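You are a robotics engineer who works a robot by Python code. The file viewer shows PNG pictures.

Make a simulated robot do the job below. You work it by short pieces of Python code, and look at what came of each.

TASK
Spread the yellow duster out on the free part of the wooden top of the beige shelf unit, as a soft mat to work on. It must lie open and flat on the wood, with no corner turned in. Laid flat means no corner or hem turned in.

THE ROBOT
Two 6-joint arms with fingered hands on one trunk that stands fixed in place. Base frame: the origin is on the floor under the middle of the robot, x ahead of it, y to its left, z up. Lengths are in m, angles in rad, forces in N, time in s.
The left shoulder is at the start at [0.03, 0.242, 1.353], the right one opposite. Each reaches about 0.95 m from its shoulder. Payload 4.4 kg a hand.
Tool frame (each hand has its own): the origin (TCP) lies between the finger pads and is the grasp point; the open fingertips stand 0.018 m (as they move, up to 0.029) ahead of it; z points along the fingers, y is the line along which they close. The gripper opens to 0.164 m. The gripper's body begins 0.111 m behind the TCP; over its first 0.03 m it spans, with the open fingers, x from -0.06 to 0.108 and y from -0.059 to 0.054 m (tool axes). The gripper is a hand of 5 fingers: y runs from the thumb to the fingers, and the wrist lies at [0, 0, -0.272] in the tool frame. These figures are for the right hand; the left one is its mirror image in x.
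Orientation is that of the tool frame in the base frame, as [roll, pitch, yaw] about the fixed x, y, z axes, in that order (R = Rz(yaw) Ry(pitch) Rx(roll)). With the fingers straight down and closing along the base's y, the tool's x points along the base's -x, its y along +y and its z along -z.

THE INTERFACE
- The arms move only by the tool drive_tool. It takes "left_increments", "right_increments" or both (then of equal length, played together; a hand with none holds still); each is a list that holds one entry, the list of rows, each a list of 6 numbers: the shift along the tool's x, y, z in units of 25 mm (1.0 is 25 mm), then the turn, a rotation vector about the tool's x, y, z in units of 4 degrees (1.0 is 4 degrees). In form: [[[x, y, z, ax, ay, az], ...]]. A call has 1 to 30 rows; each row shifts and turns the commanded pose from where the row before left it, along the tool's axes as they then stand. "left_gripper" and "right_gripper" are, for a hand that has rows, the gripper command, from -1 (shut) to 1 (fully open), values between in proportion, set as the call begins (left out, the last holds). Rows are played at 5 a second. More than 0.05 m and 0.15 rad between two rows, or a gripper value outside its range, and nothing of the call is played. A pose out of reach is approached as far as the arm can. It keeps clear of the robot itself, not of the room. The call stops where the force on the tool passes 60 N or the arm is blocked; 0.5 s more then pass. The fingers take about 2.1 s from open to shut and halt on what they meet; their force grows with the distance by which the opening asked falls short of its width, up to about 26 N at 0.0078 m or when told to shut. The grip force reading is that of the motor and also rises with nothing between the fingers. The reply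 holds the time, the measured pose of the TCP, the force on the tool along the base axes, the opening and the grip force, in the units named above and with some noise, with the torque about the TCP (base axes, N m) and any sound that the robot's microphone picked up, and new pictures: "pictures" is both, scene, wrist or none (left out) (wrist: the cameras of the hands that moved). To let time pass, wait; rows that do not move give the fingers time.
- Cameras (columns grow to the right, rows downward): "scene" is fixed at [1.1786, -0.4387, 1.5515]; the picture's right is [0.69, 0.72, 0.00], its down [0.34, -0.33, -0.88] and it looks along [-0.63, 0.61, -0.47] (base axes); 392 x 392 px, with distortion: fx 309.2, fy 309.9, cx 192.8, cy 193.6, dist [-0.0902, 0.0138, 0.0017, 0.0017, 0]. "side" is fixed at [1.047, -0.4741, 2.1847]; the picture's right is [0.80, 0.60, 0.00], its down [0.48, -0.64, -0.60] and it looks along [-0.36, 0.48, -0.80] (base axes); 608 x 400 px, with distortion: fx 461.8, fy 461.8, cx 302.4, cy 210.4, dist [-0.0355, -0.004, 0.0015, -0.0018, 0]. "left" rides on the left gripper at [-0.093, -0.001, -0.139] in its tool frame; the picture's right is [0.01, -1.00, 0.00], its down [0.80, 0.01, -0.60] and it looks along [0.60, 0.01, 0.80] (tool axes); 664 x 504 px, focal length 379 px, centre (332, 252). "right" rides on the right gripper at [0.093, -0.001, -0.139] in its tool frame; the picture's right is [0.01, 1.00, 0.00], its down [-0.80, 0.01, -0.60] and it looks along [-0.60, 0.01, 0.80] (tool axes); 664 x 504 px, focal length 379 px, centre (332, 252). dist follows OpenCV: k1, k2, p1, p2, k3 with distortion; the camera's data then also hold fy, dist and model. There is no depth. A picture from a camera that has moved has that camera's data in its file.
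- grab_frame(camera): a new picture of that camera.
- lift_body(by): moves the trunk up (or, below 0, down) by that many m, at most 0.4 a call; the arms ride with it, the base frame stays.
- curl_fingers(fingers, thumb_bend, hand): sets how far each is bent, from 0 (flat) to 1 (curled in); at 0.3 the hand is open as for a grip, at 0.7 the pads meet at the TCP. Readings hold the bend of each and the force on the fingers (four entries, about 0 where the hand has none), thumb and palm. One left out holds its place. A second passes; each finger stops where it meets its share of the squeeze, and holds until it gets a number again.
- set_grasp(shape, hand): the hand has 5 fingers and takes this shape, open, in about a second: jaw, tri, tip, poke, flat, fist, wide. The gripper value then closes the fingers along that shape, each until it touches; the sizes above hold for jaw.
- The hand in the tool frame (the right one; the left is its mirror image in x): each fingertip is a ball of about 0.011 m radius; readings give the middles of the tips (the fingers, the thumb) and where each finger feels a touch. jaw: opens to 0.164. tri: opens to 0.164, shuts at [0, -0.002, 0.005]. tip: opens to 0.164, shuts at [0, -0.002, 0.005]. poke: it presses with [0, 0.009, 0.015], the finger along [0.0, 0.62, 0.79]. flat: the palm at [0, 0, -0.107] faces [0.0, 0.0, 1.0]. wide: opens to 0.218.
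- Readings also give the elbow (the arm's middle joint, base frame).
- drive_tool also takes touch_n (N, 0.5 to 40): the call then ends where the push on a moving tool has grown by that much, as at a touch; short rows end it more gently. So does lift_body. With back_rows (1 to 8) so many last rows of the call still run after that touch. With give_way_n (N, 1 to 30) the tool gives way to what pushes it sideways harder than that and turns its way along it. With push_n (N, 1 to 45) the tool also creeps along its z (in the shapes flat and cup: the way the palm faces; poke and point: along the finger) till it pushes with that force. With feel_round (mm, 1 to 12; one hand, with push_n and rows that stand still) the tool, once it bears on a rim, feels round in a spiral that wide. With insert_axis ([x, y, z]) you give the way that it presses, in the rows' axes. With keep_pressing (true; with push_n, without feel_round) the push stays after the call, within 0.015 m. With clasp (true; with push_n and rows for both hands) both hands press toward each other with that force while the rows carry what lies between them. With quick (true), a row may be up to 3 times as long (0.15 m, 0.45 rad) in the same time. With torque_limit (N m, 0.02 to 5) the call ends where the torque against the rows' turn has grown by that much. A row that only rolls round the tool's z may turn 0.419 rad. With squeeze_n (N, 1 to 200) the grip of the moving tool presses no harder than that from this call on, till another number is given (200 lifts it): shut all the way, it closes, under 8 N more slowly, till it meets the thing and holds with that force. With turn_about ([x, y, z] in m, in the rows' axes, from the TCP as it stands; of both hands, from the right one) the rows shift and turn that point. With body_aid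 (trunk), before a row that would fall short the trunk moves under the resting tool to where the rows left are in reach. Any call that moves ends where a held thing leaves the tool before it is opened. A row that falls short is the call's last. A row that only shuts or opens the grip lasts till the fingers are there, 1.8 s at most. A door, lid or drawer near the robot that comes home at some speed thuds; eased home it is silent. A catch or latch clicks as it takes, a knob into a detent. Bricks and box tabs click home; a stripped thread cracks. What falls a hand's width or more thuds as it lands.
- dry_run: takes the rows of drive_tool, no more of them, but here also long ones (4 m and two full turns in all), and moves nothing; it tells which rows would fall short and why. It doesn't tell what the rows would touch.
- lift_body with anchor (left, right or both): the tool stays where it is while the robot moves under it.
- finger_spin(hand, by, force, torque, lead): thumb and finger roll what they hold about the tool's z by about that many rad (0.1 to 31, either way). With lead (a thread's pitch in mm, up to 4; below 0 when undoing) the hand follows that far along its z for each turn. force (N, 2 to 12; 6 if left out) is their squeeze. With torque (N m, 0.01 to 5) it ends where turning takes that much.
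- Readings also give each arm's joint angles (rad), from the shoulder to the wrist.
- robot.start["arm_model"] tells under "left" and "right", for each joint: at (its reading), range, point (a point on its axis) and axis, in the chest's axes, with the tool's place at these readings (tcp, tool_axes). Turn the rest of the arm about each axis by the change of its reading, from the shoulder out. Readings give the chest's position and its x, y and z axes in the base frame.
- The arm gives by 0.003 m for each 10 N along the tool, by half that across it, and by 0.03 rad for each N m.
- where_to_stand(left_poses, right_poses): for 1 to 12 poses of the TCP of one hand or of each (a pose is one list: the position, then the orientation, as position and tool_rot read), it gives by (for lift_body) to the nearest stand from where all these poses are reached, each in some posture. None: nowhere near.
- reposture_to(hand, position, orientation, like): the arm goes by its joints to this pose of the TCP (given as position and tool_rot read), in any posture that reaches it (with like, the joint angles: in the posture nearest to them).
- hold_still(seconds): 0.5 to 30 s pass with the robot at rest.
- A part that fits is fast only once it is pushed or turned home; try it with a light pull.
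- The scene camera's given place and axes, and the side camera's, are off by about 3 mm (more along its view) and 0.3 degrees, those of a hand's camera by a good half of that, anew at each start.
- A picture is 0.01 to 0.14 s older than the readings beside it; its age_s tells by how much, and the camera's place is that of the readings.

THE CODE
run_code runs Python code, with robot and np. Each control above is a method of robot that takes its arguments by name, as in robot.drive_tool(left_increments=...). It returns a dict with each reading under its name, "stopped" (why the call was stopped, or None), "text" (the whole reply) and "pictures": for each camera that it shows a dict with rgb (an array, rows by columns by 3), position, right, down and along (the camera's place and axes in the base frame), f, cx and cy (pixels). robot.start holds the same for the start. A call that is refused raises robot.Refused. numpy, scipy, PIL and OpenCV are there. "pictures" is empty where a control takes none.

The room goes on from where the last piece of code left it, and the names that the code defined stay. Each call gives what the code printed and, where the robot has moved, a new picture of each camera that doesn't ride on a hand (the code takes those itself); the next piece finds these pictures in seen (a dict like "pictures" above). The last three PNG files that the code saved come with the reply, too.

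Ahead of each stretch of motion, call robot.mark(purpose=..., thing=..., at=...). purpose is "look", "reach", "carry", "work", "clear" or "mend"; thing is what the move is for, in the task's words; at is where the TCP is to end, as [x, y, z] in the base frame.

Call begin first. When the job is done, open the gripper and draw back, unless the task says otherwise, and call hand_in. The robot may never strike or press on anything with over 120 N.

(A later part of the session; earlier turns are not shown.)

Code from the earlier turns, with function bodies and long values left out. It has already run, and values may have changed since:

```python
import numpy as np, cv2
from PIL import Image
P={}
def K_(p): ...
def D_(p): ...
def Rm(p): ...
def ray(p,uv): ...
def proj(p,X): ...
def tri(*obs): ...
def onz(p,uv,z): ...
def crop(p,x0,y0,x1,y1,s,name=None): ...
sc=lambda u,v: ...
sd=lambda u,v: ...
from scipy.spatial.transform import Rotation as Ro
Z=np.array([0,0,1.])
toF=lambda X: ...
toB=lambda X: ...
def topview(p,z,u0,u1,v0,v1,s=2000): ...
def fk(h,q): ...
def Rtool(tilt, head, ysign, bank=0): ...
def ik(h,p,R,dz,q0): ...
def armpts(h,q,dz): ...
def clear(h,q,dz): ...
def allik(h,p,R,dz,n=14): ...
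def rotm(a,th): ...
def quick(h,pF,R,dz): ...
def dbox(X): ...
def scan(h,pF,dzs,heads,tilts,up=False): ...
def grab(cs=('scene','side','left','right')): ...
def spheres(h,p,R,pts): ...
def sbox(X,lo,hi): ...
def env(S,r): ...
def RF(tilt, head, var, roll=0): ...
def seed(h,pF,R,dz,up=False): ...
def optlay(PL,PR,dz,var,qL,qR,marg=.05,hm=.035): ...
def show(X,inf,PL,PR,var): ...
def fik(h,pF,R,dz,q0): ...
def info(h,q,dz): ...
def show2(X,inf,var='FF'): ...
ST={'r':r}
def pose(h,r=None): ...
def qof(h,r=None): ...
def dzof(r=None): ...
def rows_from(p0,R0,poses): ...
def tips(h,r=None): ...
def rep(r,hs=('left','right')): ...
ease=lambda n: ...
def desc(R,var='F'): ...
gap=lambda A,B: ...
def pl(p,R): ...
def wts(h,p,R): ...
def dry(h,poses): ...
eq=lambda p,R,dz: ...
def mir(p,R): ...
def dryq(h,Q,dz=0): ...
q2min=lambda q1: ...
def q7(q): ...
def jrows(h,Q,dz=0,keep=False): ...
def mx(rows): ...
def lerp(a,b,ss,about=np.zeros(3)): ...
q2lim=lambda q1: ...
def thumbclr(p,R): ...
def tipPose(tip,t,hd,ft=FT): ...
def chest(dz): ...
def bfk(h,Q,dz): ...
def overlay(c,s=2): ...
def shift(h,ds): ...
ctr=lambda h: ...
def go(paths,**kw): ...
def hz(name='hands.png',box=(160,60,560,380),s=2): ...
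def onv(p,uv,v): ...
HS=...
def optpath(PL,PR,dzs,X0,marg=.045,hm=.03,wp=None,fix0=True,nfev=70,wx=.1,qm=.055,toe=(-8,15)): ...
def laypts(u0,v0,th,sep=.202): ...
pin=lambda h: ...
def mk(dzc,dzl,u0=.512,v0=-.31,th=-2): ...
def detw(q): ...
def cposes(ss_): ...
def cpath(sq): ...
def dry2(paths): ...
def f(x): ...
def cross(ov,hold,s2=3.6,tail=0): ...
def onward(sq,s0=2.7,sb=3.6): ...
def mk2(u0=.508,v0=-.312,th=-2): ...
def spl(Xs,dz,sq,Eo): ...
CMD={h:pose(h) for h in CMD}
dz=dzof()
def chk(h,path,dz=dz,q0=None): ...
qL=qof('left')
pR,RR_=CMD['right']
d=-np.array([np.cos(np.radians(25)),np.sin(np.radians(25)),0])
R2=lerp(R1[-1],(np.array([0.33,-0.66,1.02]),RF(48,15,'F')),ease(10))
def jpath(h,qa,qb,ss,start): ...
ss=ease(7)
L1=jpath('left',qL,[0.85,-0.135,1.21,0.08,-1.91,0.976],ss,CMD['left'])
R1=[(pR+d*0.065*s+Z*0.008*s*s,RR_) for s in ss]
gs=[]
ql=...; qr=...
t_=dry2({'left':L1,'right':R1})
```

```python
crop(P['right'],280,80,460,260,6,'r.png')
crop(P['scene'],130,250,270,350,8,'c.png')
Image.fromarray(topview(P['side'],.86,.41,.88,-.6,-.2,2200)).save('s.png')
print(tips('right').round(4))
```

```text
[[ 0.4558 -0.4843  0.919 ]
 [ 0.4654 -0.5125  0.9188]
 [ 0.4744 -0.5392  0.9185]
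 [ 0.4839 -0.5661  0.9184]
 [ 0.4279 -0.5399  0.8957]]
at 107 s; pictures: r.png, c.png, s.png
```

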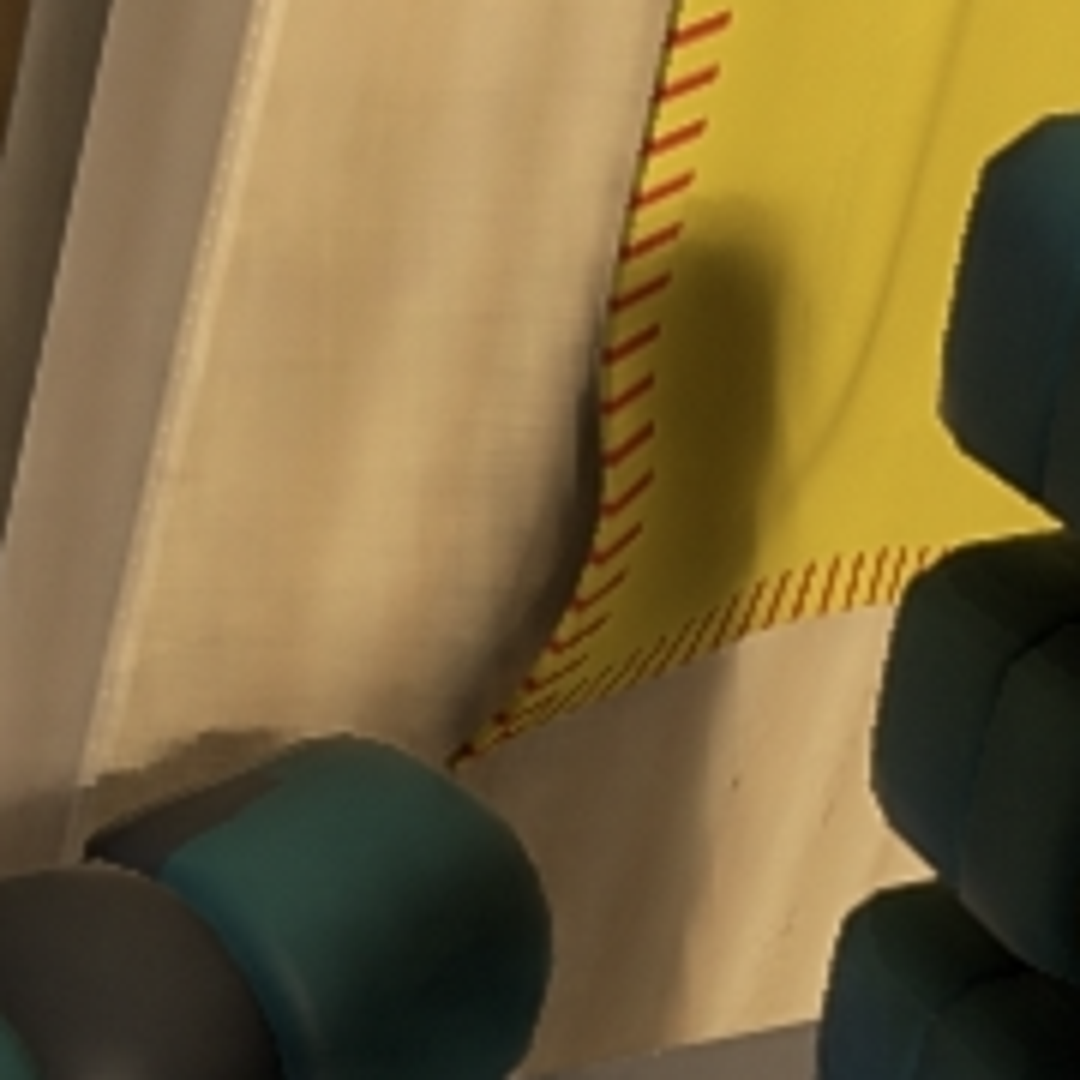

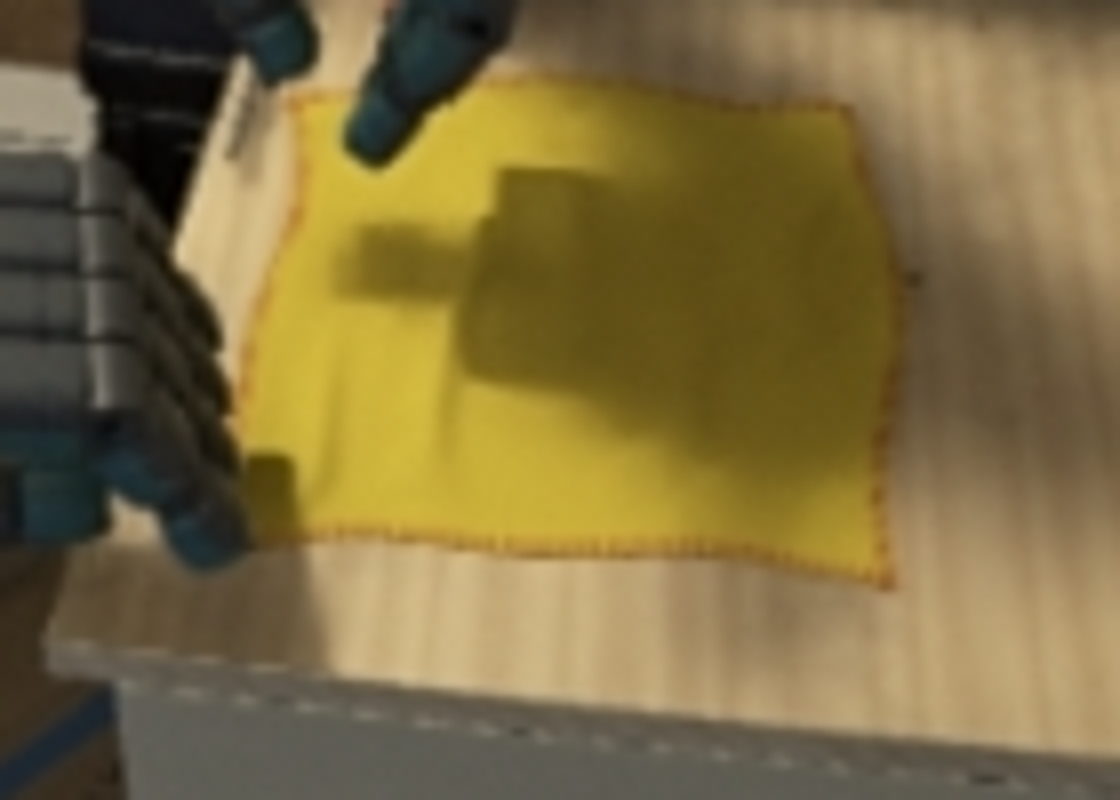

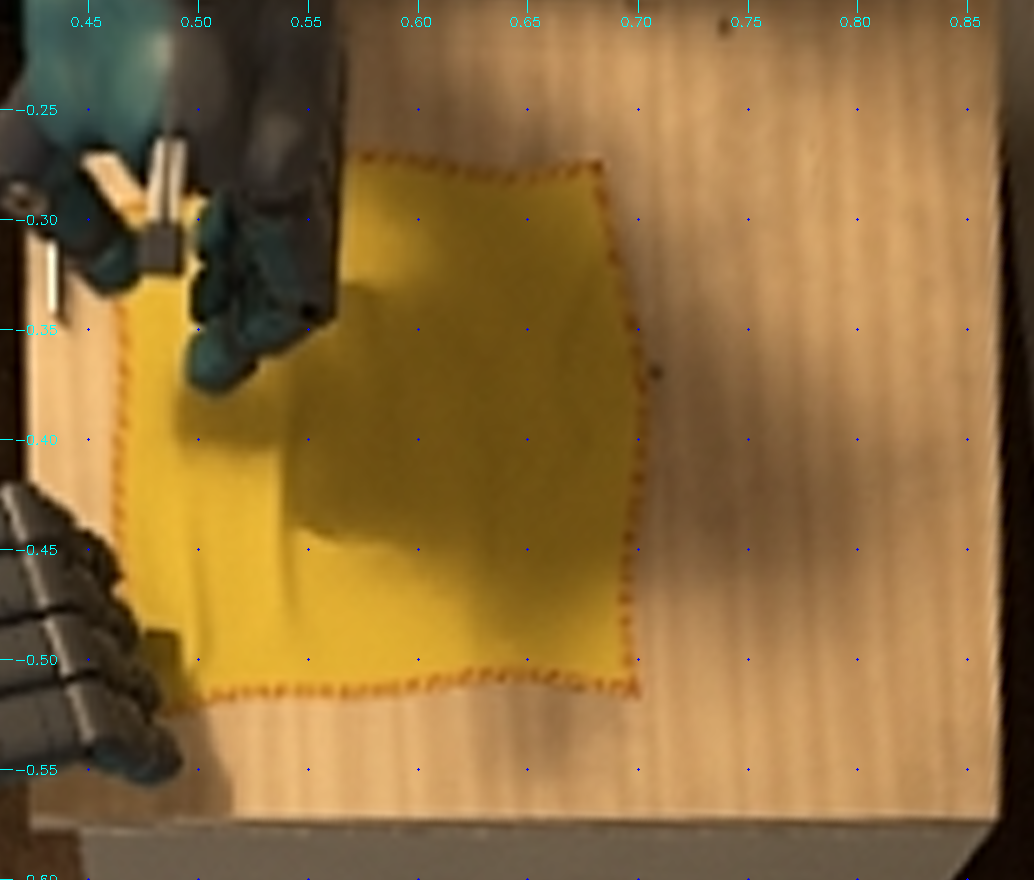

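```python
PR1=dict(P)
a=topview(P['right'],.859,.42,.56,-.58,-.42,5000)
b=topview(P['side'],.859,.42,.56,-.58,-.42,5000)
c=topview(P['scene'],.859,.42,.56,-.58,-.42,5000)
Image.fromarray(np.hstack([a,b,c])).save('s.png')
print(toF(np.array(P['right']['position'])))
Image.fromarray(P['left']['rgb']).resize((1328,1008),Image.BICUBIC).save('l.png')
Image.fromarray(P['right']['rgb']).resize((1328,1008),Image.BICUBIC).save('r.png')
```

```text
[ 0.31148497 -0.48024935  0.9918    ]
at 107 s; pictures: l.png, r.png
```

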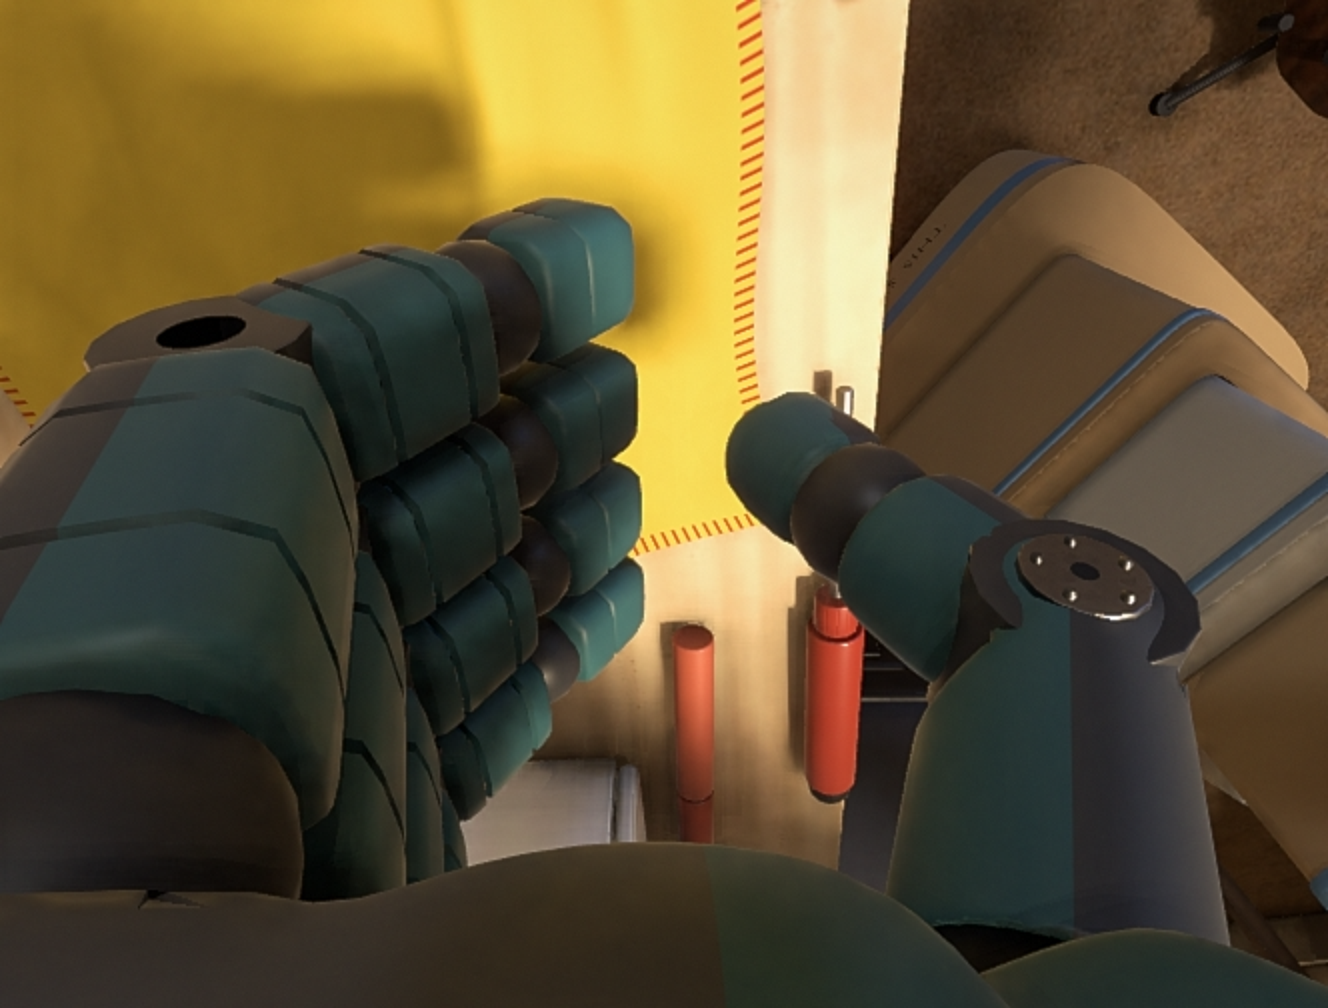

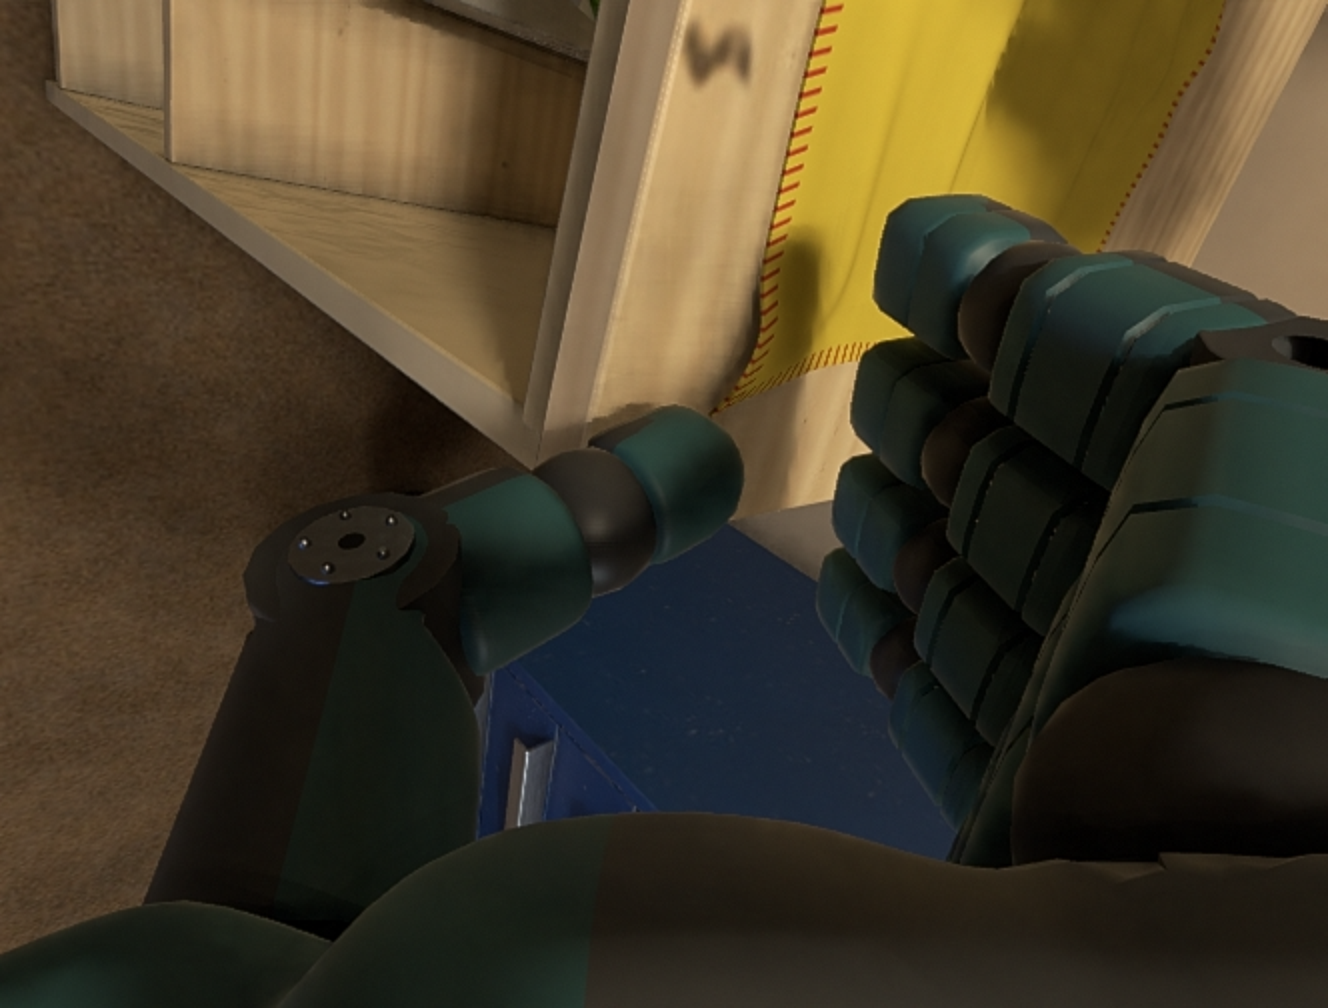

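```python
Image.fromarray(np.hstack([a,b,c])).save('corner.png')
```

```text
at 107 s; pictures: none, as the robot has not moved
```

```python
a=topview(P['right'],.859,.42,.56,-.58,-.42,5000)
print(a.shape,b.shape,c.shape)
Image.fromarray(a).save('ca.png')
```

```text
(800, 701, 3) (800, 701, 3) (800, 701, 3)
at 107 s; pictures: ca.png
```

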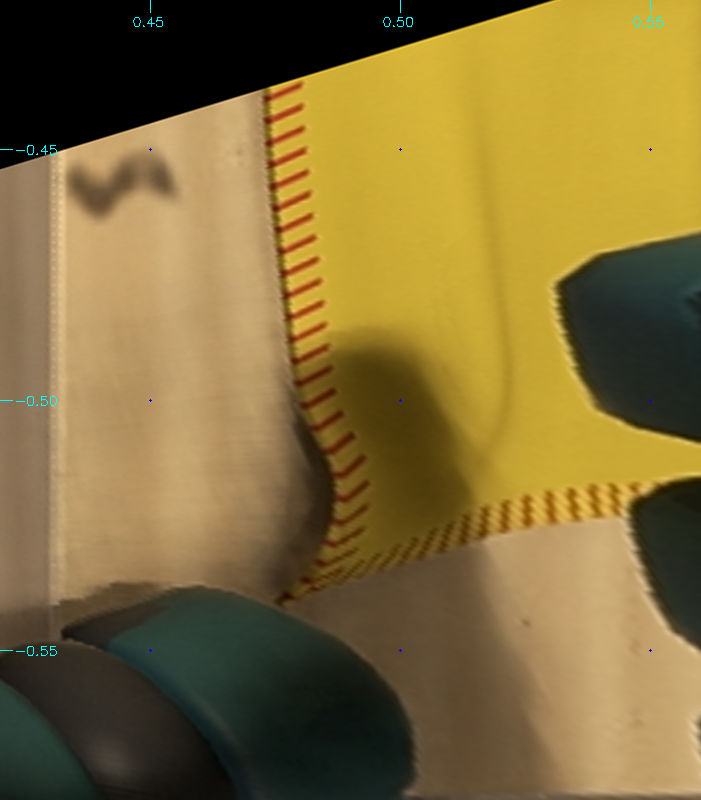

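```python
for z in [.857,.860,.863]:
    print(z,'L hem',onz(P['left'],(381,2),z).round(4),onz(P['left'],(378,150),z).round(4),'L edge',onz(P['left'],(454,5),z).round(4),
      'R hem',onz(P['right'],(411,2),z).round(4),'R tip',onz(P['right'],(355,208),z).round(4),'R S',onz(P['right'],(350,40),z).round(4))
IDX=np.array([0.0428,0.0500,0.0072])
print(ST['r']['right_fingertips'])
def Rst(tilt,head,rl): return RF(tilt,head,'F')@Ro.from_rotvec([0,np.radians(rl),0]).as_matrix()
ft=np.array(ST['r']['right_fingertips'])
for tilt,head,rl in [(10,19,-5),(5,19,-5),(8,25,-6)]:
    R=Rst(tilt,head,rl);p=np.array([0.473,-0.514,0.89])-R@ft[0]
    q,e=fik('right',p,R,dz,qof('right'))
    A,r_=spheres('left',*bfk('left',qof('left')[None],dz));B,_=spheres('right',*bfk('right',q[None],dz))
    print(tilt,head,rl,q.round(2),e.round(4),'gap %.3f'%(np.linalg.norm(A[0][:,None]-B[0][None],axis=-1)-r_[:,None]-r_[None]).min());print((p+ft@R.T).round(4))
print(HS)
```

```text
0.857 L hem [ 0.6449 -0.0619  0.857 ] [0.5963 0.0016 0.857 ] L edge [ 0.6116 -0.0837  0.857 ] R hem [ 0.6451 -0.0411  0.857 ] R tip [ 0.7133 -0.12    0.857 ] R S [ 0.6349 -0.0807  0.857 ]
0.86 L hem [ 0.6451 -0.0616  0.86  ] [0.597  0.0012 0.86  ] L edge [ 0.6122 -0.0831  0.86  ] R hem [ 0.6429 -0.0441  0.86  ] R tip [ 0.7095 -0.1213  0.86  ] R S [ 0.6329 -0.0829  0.86  ]
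0.863 L hem [ 0.6453 -0.0612  0.863 ] [0.5978 0.0007 0.863 ] L edge [ 0.6128 -0.0825  0.863 ] R hem [ 0.6406 -0.0471  0.863 ] R tip [ 0.7058 -0.1226  0.863 ] R S [ 0.6309 -0.085   0.863 ]
[[0.0441, 0.0522, 0.0057], [0.0143, 0.0521, 0.006], [-0.0139, 0.0519, 0.0062], [-0.0424, 0.0522, 0.0066], [0.0003, 0.0036, -0.006]]
10 19 -5 [ 0.86  0.14  0.94  0.26 -1.58 -0.83] 0.0 gap 0.074
[[ 0.473  -0.514   0.89  ]
 [ 0.4822 -0.5423  0.8922]
 [ 0.4908 -0.569   0.8944]
 [ 0.5    -0.5959  0.8965]
 [ 0.4391 -0.5707  0.8968]]
5 19 -5 [ 0.93  0.11  0.85  0.19 -1.6  -0.83] 0.0 gap 0.063
[[ 0.473  -0.514   0.89  ]
 [ 0.4824 -0.5422  0.8923]
 [ 0.4912 -0.5689  0.8945]
 [ 0.5005 -0.5957  0.8966]
 [ 0.4398 -0.5705  0.9012]]
8 25 -6 [ 0.91  0.13  0.87  0.24 -1.56 -0.94] 0.0 gap 0.070
[[ 0.473  -0.514   0.89  ]
 [ 0.4851 -0.5411  0.8928]
 [ 0.4964 -0.5668  0.8955]
 [ 0.5084 -0.5925  0.8981]
 [ 0.4452 -0.5737  0.8993]]
[[-0.03  -0.025 -0.14   0.04 ]
 [-0.03   0.025 -0.14   0.04 ]
 [ 0.03  -0.025 -0.14   0.04 ]
 [ 0.03   0.025 -0.14   0.04 ]
 [ 0.093  0.    -0.139  0.022]
 [ 0.     0.    -0.2    0.04 ]
 [-0.043  0.045 -0.048  0.016]
 [-0.043  0.045 -0.095  0.016]
 [ 0.043  0.045 -0.048  0.016]
 [ 0.043  0.045 -0.095  0.016]
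 [ 0.    -0.04  -0.045  0.018]
 [ 0.    -0.04  -0.095  0.018]]
at 107 s; pictures: none, as the robot has not moved
```

```python
Rs=Rst(8,21,-5);ps=np.array([0.473,-0.514,0.891])-Rs@ft[0]
path=lerp(CMD['right'],(ps,Rs),ease(9),about=ft[0])
path=[(p+Z*0.004*np.sin(np.pi*s),R) for (p,R),s in zip(path,ease(9))]
for p,R in path: print((p+ft@R.T)[:,2].round(3),(p+R@HS[10,:3])[2].round(3))
t_=dry2({'right':path});print(t_)
if t_.startswith('every row'):
    robot.mark(purpose='reach',thing='corner of the yellow duster',at=[float(x) for x in toB(ps-Z*0.018)])
    r=go({'right':path})
    grab();crop(P['right'],220,60,560,340,4,'r2.png');print(tips('right').round(4))
    Image.fromarray(topview(P['right'],.862,.42,.56,-.58,-.42,5000)).save('ca2.png')
```

```text
[0.92  0.92  0.92  0.92  0.898] 0.899
[0.918 0.918 0.918 0.919 0.899] 0.903
[0.916 0.916 0.917 0.917 0.9  ] 0.909
[0.912 0.913 0.914 0.915 0.902] 0.916
[0.907 0.908 0.91  0.911 0.902] 0.922
[0.902 0.903 0.905 0.906 0.902] 0.926
[0.896 0.898 0.9   0.902 0.901] 0.93
[0.892 0.895 0.897 0.899 0.9  ] 0.931
[0.891 0.893 0.895 0.898 0.9  ] 0.932
every row is in reach
t 109.0 stopped None dz -0.014
left [ 0.4966 -0.3666  0.9543] [  7. -99. -96.] q [ 0.85 -0.13  1.21  0.08 -1.91  0.98] F [-0.2, 0.3, 0.6] open 0.0465 grip 0.0 bend [0.68, 0.63] ff [0.0, 0.0, 0.0, 0.1, 0.1, 0.0]
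right [ 0.439  -0.5716  0.8917] [  9. -12. -32.] q [ 0.9   0.12  0.88  0.24 -1.57 -0.86] F [-0.8, 1.2, -0.3] open 0.0512 grip 0.1 bend [0.5, 0.8] ff [0.0, 0.0, 0.0, 0.0, 0.0, 0.0]
[[ 0.473  -0.512   0.8894]
 [ 0.4832 -0.5399  0.8917]
 [ 0.4928 -0.5663  0.8939]
 [ 0.503  -0.5929  0.8961]
 [ 0.4413 -0.5698  0.8981]]
at 109 s; pictures: scene, side, r2.png, ca2.png
```

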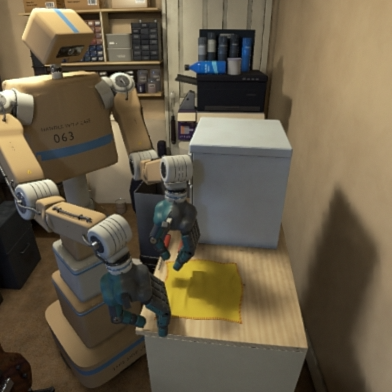

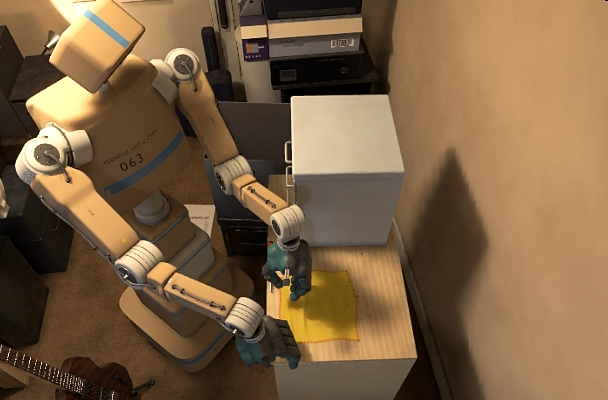

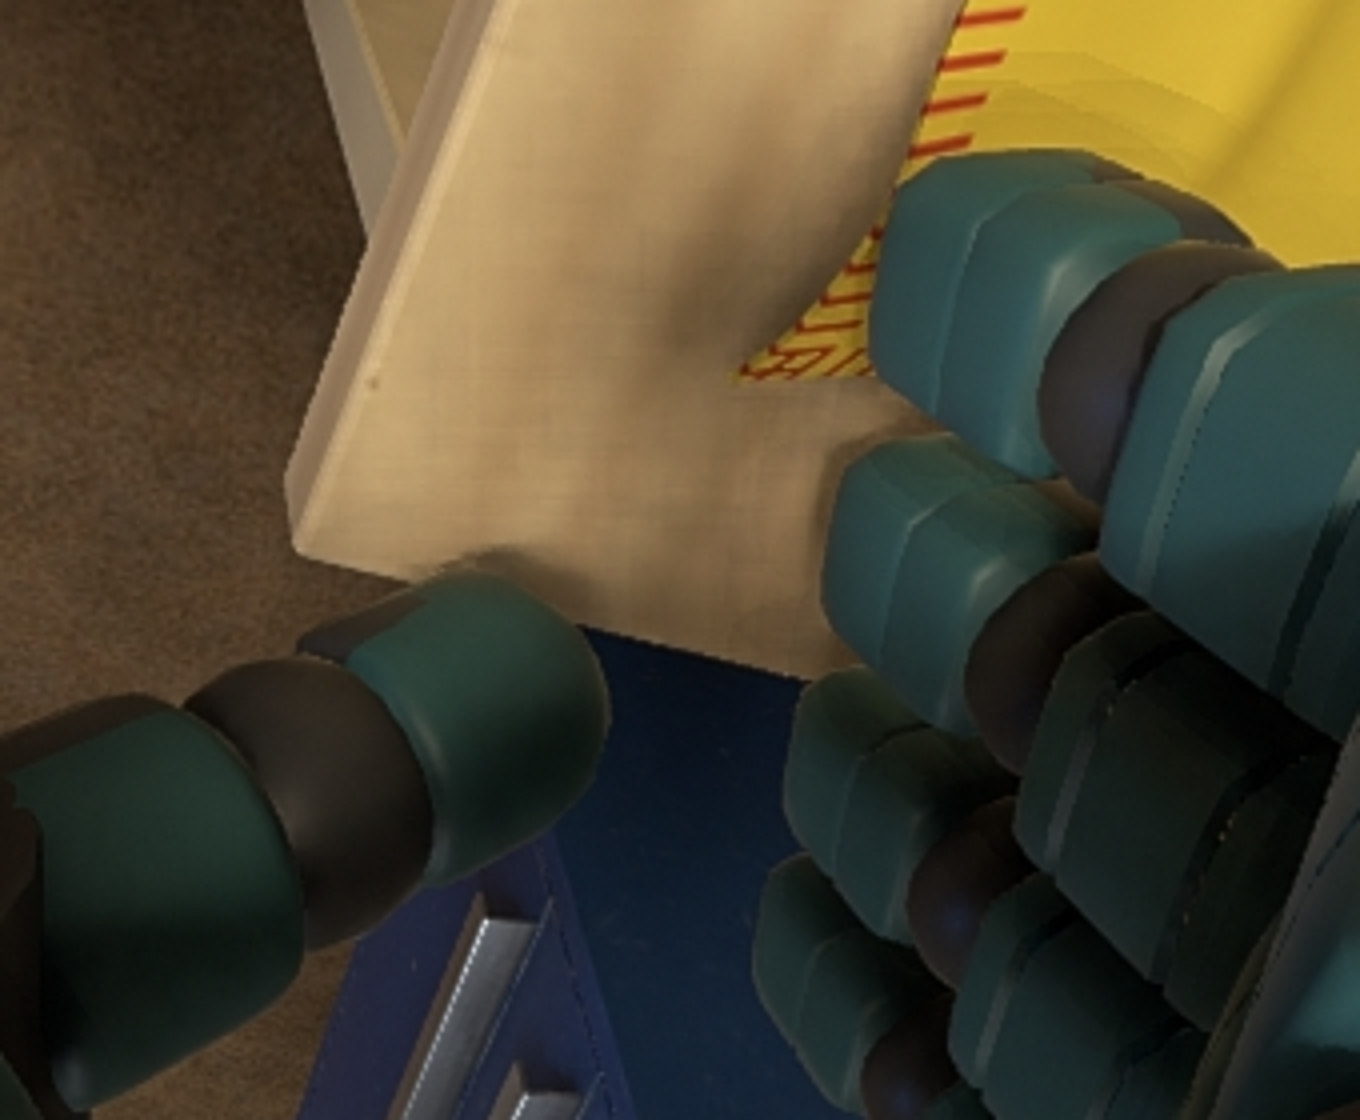

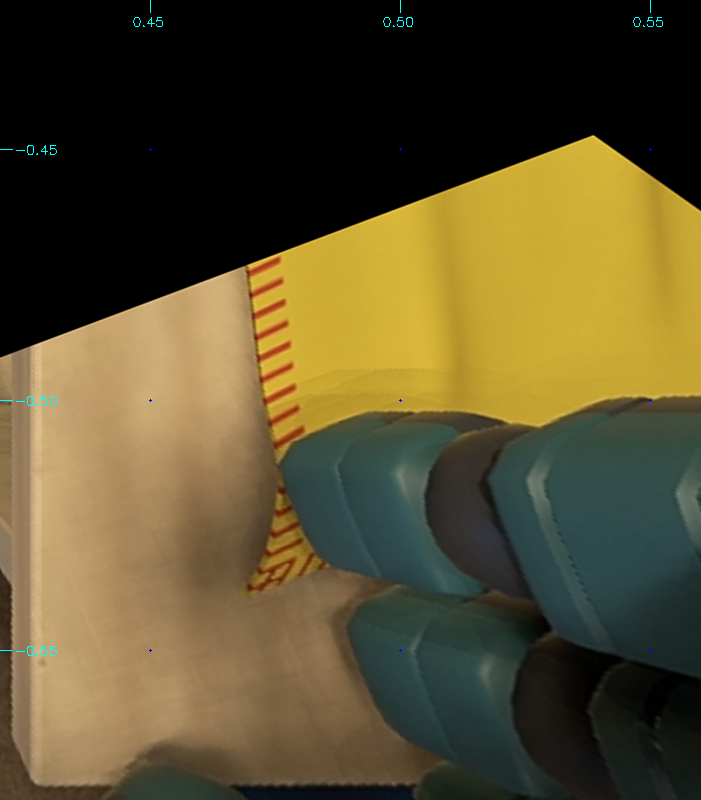

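```python
PR2=dict(P)
def T(a_,b_):
    X,e=tri((PR1['right'],(280+a_[0]/6-.5,80+a_[1]/6-.5)),(PR2['right'],(220+b_[0]/4-.5,60+b_[1]/4-.5)));return toF(X).round(4),e
print('tip',T((450,770),(735,382)))
print('table corner',toF(onz(PR2['right'],(220+300/4,60+548/4),.860)).round(4))
crop(PR1['right'],345,130,425,215,12,'t1.png');crop(PR2['right'],395,40,485,165,9,'t2.png')
```

```text
tip (array([ 0.4675, -0.5379,  0.8657]), [array([ 0. , -0.2]), array([-0.1,  0.2])])
table corner [ 0.4281 -0.5774  0.86  ]
at 109 s; pictures: t1.png, t2.png
```

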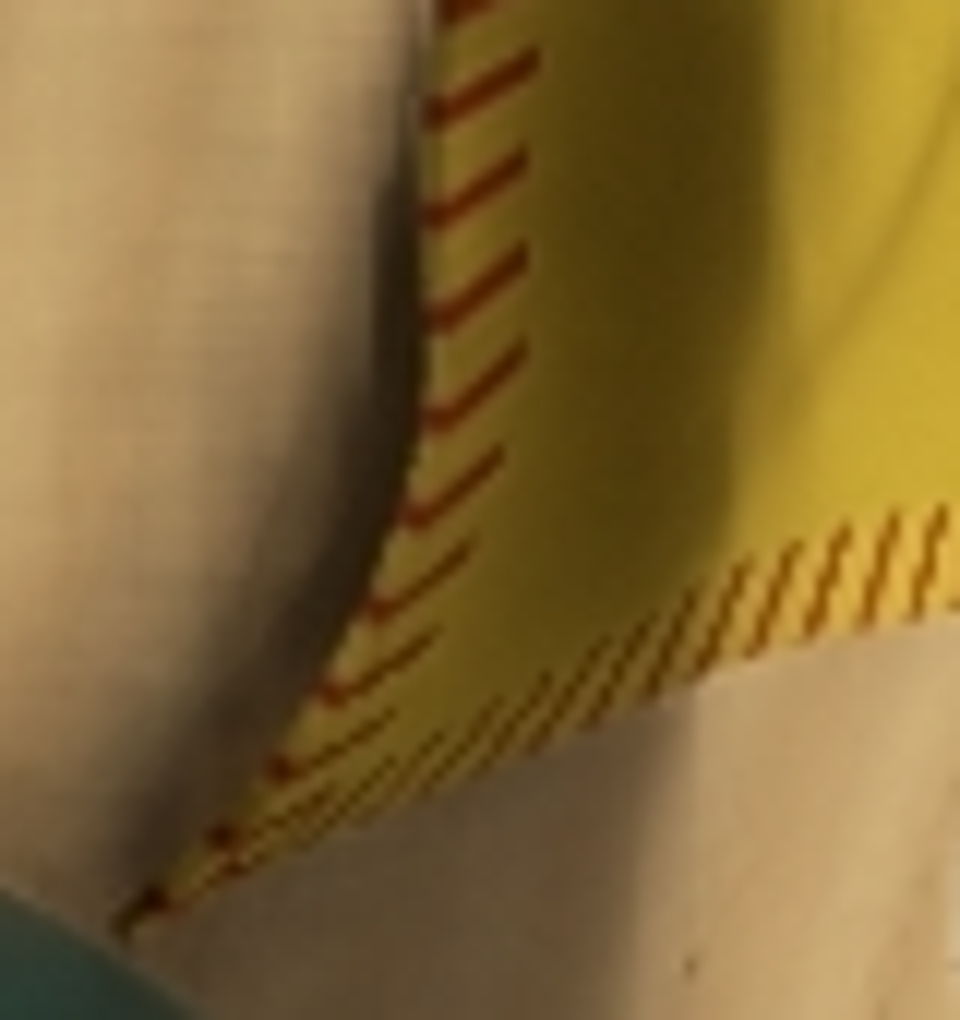

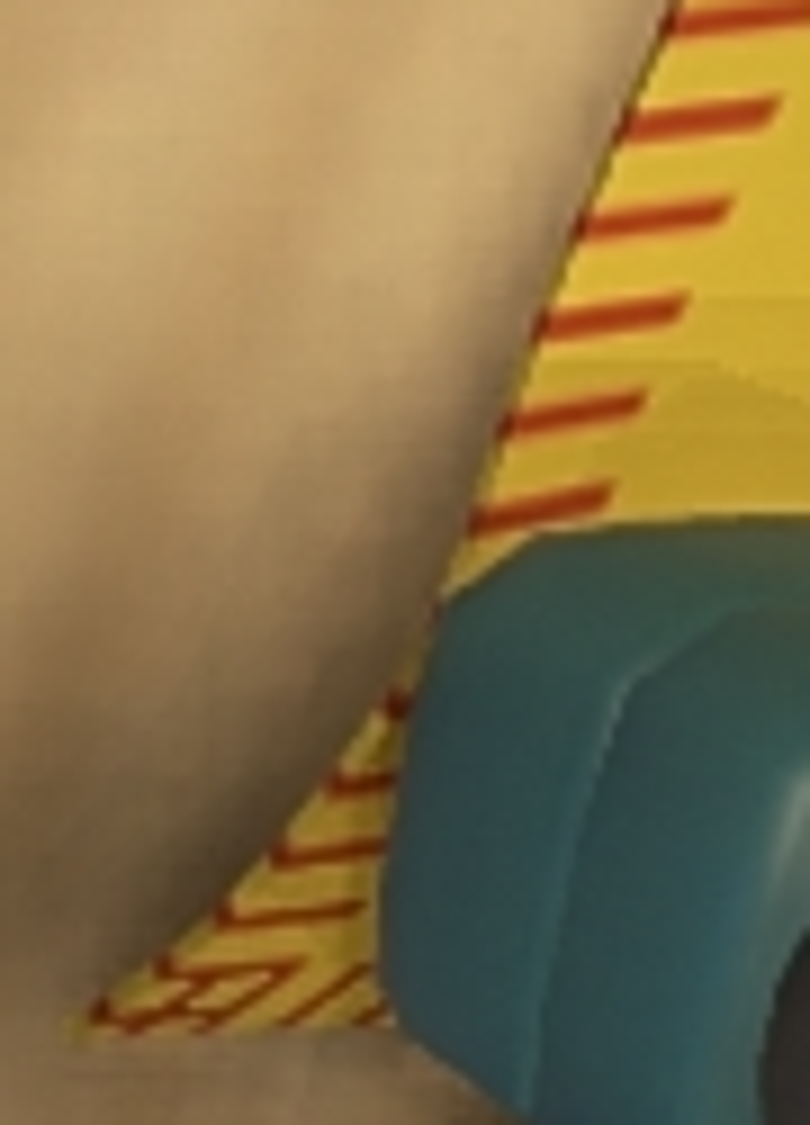

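```python
A_=[(152,902),(220,835),(275,768),(328,693),(374,612),(412,518),(432,420),(436,320),(434,215),(434,115),(445,10)]
B_=[(98,1012),(162,968),(222,918),(277,860),(333,788),(392,705),(438,612),(472,524),(506,428),(543,328),(582,228)]
for a_,b_ in zip(A_,B_):
    X,e=tri((PR1['right'],(345+a_[0]/12-.5,130+a_[1]/12-.5)),(PR2['right'],(395+b_[0]/9-.5,40+b_[1]/9-.5)));print(toF(X).round(4),e)
```

```text
[ 0.4668 -0.5355  0.8674] [array([-0.,  0.]), array([ 0., -0.])]
[ 0.4678 -0.5316  0.8693] [array([-0. ,  0.1]), array([ 0.1, -0.1])]
[ 0.4688 -0.528   0.8704] [array([-0. ,  0.1]), array([ 0. , -0.1])]
[ 0.4691 -0.5241  0.8718] [array([-0. ,  0.2]), array([ 0.1, -0.2])]
[ 0.4693 -0.5199  0.8727] [array([ 0., -0.]), array([-0. ,  0.1])]
[ 0.4698 -0.5156  0.8728] [array([ 0. , -0.2]), array([-0.1,  0.2])]
[ 0.4698 -0.5113  0.8722] [array([ 0.1, -0.4]), array([-0.2,  0.5])]
[ 0.4699 -0.5075  0.8708] [array([ 0. , -0.2]), array([-0.1,  0.2])]
[ 0.47   -0.5036  0.869 ] [array([ 0. , -0.1]), array([-0. ,  0.1])]
[ 0.47   -0.4997  0.8674] [array([ 0.1, -0.3]), array([-0.2,  0.4])]
[ 0.4697 -0.4956  0.8666] [array([ 0.1, -0.2]), array([-0.2,  0.3])]
at 109 s; pictures: none, as the robot has not moved
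```

```python
p0,R0=CMD['right']
path=[(p0+np.array([0.0005,-0.0015,-0.004]),R0),(p0+np.array([0.001,-0.003,-0.008]),R0)]+[(p0+np.array([0.001,-0.0035,-0.008-0.0015*k]),R0) for k in range(1,11)]
robot.mark(purpose='work',thing='corner of the yellow duster',at=[float(x) for x in toB(p0+np.array([-0.002,-0.008,-0.016]))])
r=go({'right':path},touch_n=2)
grab();crop(P['right'],300,40,540,260,5,'r3.png');print(tips('right').round(4));print(r['text'])
```

```text
t 110.5 stopped stopped in row 5 (right hand): the force on the tool changed by as much as was asked; the commanded pose now lies on the row's line, as far along as the tool got dz -0.014
left [ 0.4966 -0.3667  0.9544] [  7. -99. -96.] q [ 0.85 -0.13  1.21  0.08 -1.91  0.98] F [0.0, 0.4, 0.3] open 0.0465 grip 0.0 bend [0.68, 0.63] ff [0.0, 0.1, 0.1, 0.0, 0.0, 0.1]
right [ 0.4403 -0.5751  0.8834] [ 10. -11. -31.] q [ 0.91  0.13  0.83  0.24 -1.53 -0.87] F [-0.1, 0.7, 0.3] open 0.0512 grip 0.1 bend [0.5, 0.8] ff [0.0, 0.0, 0.1, 0.1, 0.0, 0.0]
[[ 0.4743 -0.5156  0.8814]
 [ 0.4845 -0.5435  0.8837]
 [ 0.494  -0.57    0.886 ]
 [ 0.5042 -0.5965  0.8881]
 [ 0.4425 -0.5734  0.8898]]
t: 110.5
left_position: [0.6167, 0.0275, 0.9544]
left_tool_rot: [-3.129, 0.116, 2.198]
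left_wrist_force: [0.0, 0.4, 0.3]
left_moment: [-0.04, -0.01, 0.0]
left_opening: 0.0465
left_grip_force: 0.0
left_shape: fingers
left_bend: [0.68, 0.63]
left_finger forces: [0.0, 0.1, 0.1, 0.0, 0.0, 0.1]
left_fingertips: [[-0.0428, 0.0161, 0.0072], [-0.0143, 0.0165, 0.0065], [0.0141, 0.0162, 0.007], [0.0432, 0.0164, 0.007], [0.0001, -0.0276, 0.0028]]
left_joint angles: [0.852, -0.134, 0.0, 1.21, 0.082, -1.911, 0.977]
left_elbow: [0.2974, 0.1532, 1.1174]
right_position: [0.7041, -0.1699, 0.8834]
right_tool_rot: [2.997, 0.088, 2.604]
right_wrist_force: [-0.1, 0.7, 0.3]
right_moment: [0.09, 0.03, -0.02]
right_opening: 0.0512
right_grip_force: 0.1
right_shape: fingers
right_bend: [0.5, 0.8]
right_finger forces: [0.0, 0.0, 0.1, 0.1, 0.0, 0.0]
right_fingertips: [[0.0441, 0.0522, 0.0057], [0.0143, 0.0521, 0.006], [-0.0139, 0.0519, 0.0062], [-0.0424, 0.0522, 0.0066], [0.0003, 0.0036, -0.006]]
right_joint angles: [0.911, 0.129, 0.0, 0.829, 0.244, -1.531, -0.874]
right_elbow: [0.3336, -0.2391, 1.1474]
right joints allow a turn about the tool's z of: [3.84, -2.094]
trunk travel left (down, up): [-0.59, 0.152]
chest position: [0.0116, -0.0008, 1.3368]
chest axes: [[0.9999, 0.0, -0.0133], [0.0, 1.0, 0.0008], [0.0133, -0.0008, 0.9999]]
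stopped in row 5 (right hand): the force on the tool changed by as much as was asked; the commanded pose now lies on the row's line, as far along as the tool got
at 110 s; pictures: scene, side, r3.png
```

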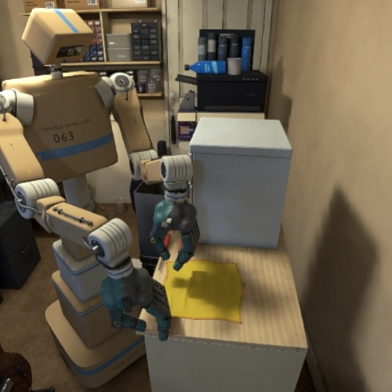

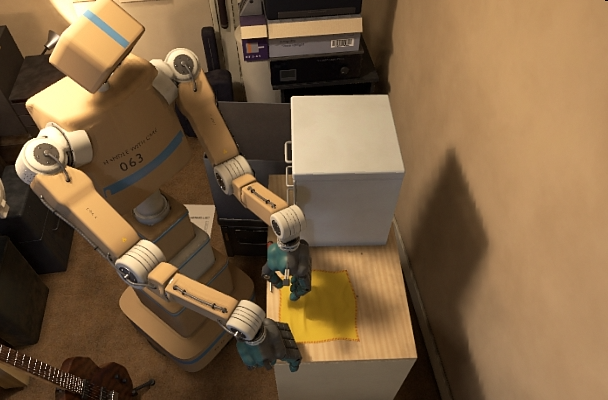

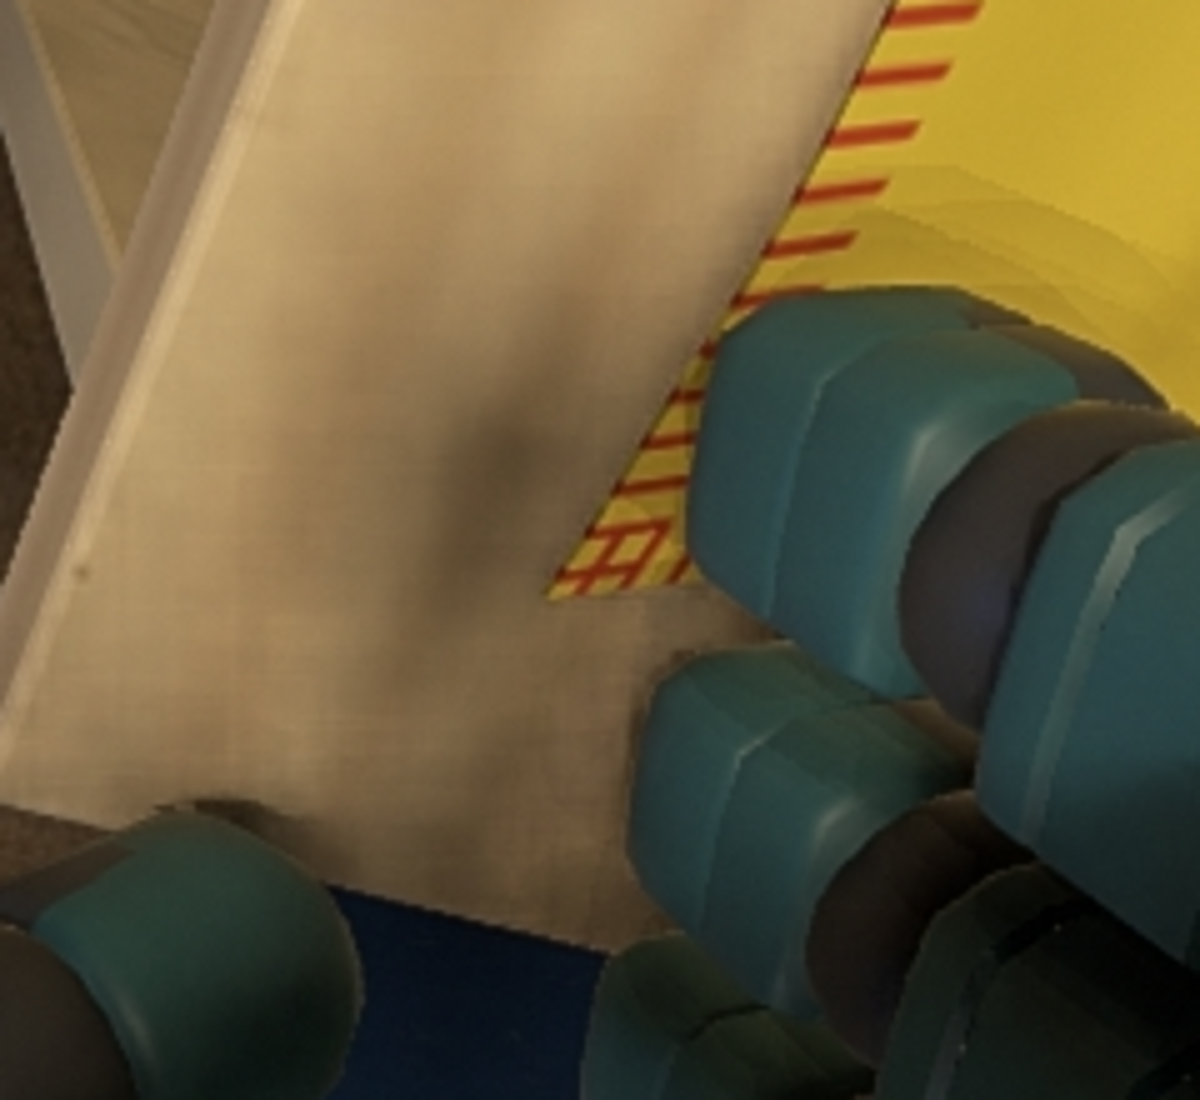

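```python
PR3=dict(P)
Image.fromarray(np.hstack([topview(PR2['right'],.865,.43,.53,-.57,-.46,7000),topview(PR3['right'],.865,.43,.53,-.57,-.46,7000)])).save('cmp.png')
```

```text
at 110 s; pictures: cmp.png
```

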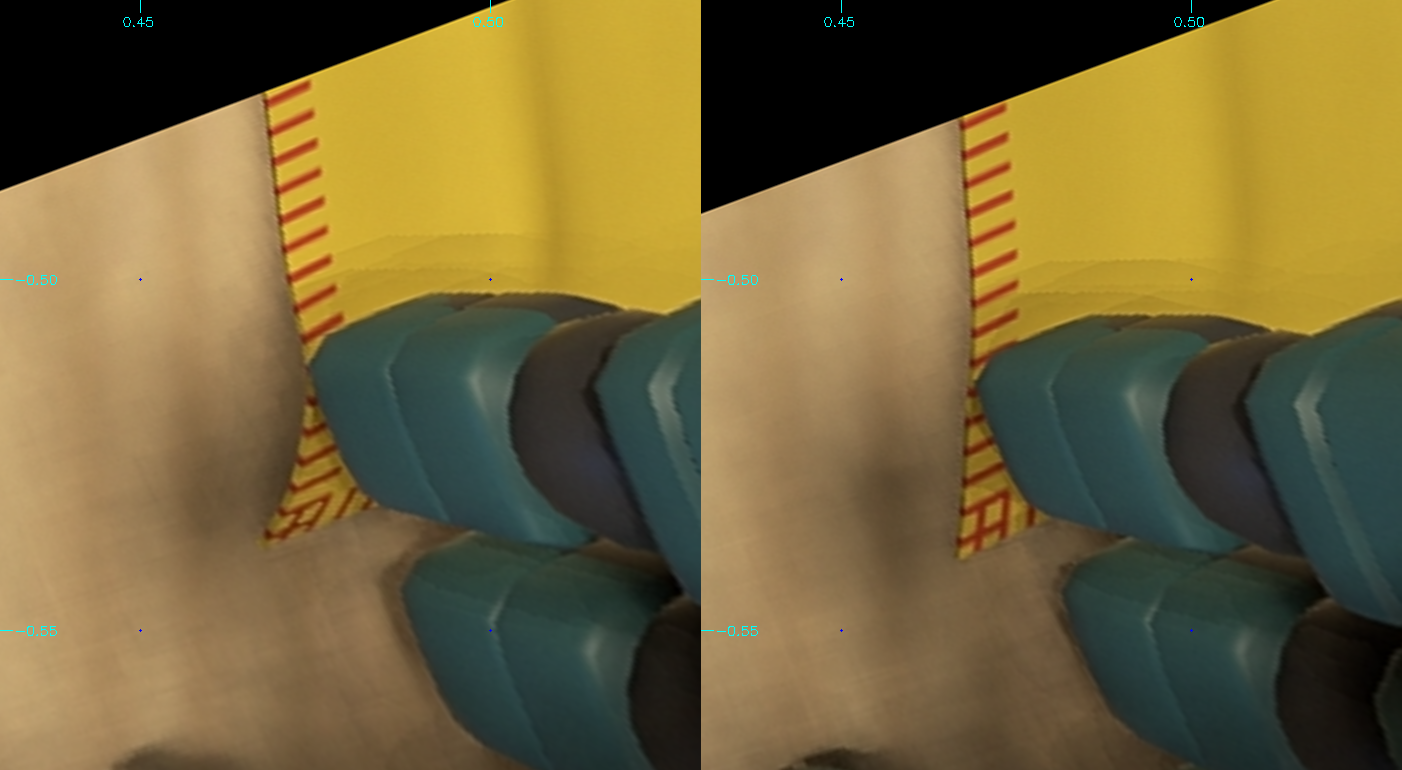

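```python
CMD['right']=pose('right');p0,R0=CMD['right']
n=15;tt=np.arange(1,n+1)/n;ss=ease(n);sv=1-(1-tt)**2
pe=np.array([0.335,-0.665,1.02]);Re=RF(25,19,'F')
rots=lerp((p0,R0),(pe,Re),ss)
R2=[(np.array([*(p0[:2]+(pe[:2]-p0[:2])*s),p0[2]+(pe[2]-p0[2])*v]),R) for s,v,(_,R) in zip(ss,sv,rots)]
L2=jpath('left',qof('left'),[0.98,-0.135,1.28,0.62,-1.89,0.976],0.6*ss+0.4*sv,CMD['left'])
OP=np.array([[0.043,0.093,0.007],[-0.043,0.093,0.007],[0,-0.096,0.003],[0.043,0.085,-0.05],[-0.043,0.085,-0.05],[0,-0.085,-0.05]])
def sph2(h,q):
    pp,RR,pts=bfk(h,q[None],dz);S,r_=spheres(h,pp,RR,pts)
    return np.concatenate([S,(pp[0]+OP@RR[0].T)[None]],1),np.r_[r_,[.018]*6]
ql=qof('left');qr=qof('right');out=[]
for a_,b_ in zip(L2,R2):
    ql,_=fik('left',*a_,dz,ql);qr,_=fik('right',*b_,dz,qr)
    A,r_=sph2('left',ql);B,_=sph2('right',qr)
    out.append([(np.linalg.norm(A[0][:,None]-B[0][None],axis=-1)-r_[:,None]-r_[None]).min(),env(A,r_).min(),env(B,r_).min()])
out=np.array(out);print(out.round(3).T,L2[-1][0].round(3),qr.round(2))
t_=dry2({'left':L2,'right':R2});print(t_)
if t_.startswith('every row') and out[:,0].min()>0.025 and out[:,1].min()>0.02:
    robot.mark(purpose='clear',thing='yellow duster',at=[float(x) for x in toB(pe)])
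    r=go({'left':L2,'right':R2},left_gripper=1,right_gripper=1)
    grab()
    Image.fromarray(topview(P['side'],.86,.38,.88,-.62,-.16,2000)).save('final_top.png')
    crop(P['scene'],120,230,290,360,7,'final_scene.png')
    Image.fromarray(np.hstack([P['left']['rgb'],P['right']['rgb']])).save('final_hands.png')
```

```text
[[0.066 0.062 0.06  0.053 0.048 0.045 0.042 0.042 0.042 0.043 0.045 0.047 0.049 0.051 0.051]
 [0.041 0.042 0.042 0.043 0.045 0.046 0.047 0.048 0.049 0.05  0.051 0.052 0.053 0.053 0.054]
 [0.029 0.047 0.063 0.08  0.095 0.109 0.123 0.135 0.146 0.155 0.163 0.17  0.176 0.179 0.18 ]] [ 0.388 -0.462  1.086] [ 0.79  0.57  1.19  0.9  -1.73 -0.88]
every row is in reach
t 113.8 stopped None dz -0.014
left [ 0.3901 -0.4634  1.0869] [  33. -130. -110.] q [ 0.98 -0.13  1.28  0.63 -1.89  0.98] F [-0.2, -1.1, -0.5] open 0.1638 grip 0.0 bend [0.3, 0.3] ff [0.1, 0.0, 0.0, 0.1, 0.0, 0.0]
right [ 0.3368 -0.6646  1.0196] [25. 19. -0.] q [ 0.8   0.56  1.18  0.89 -1.73 -0.88] F [0.4, 0.2, 0.2] open 0.164 grip 0.0 bend [0.3, 0.29] ff [0.0, 0.0, 0.1, 0.0, 0.0, 0.0]
at 114 s; pictures: scene, side, final_top.png, final_scene.png, final_hands.png
```

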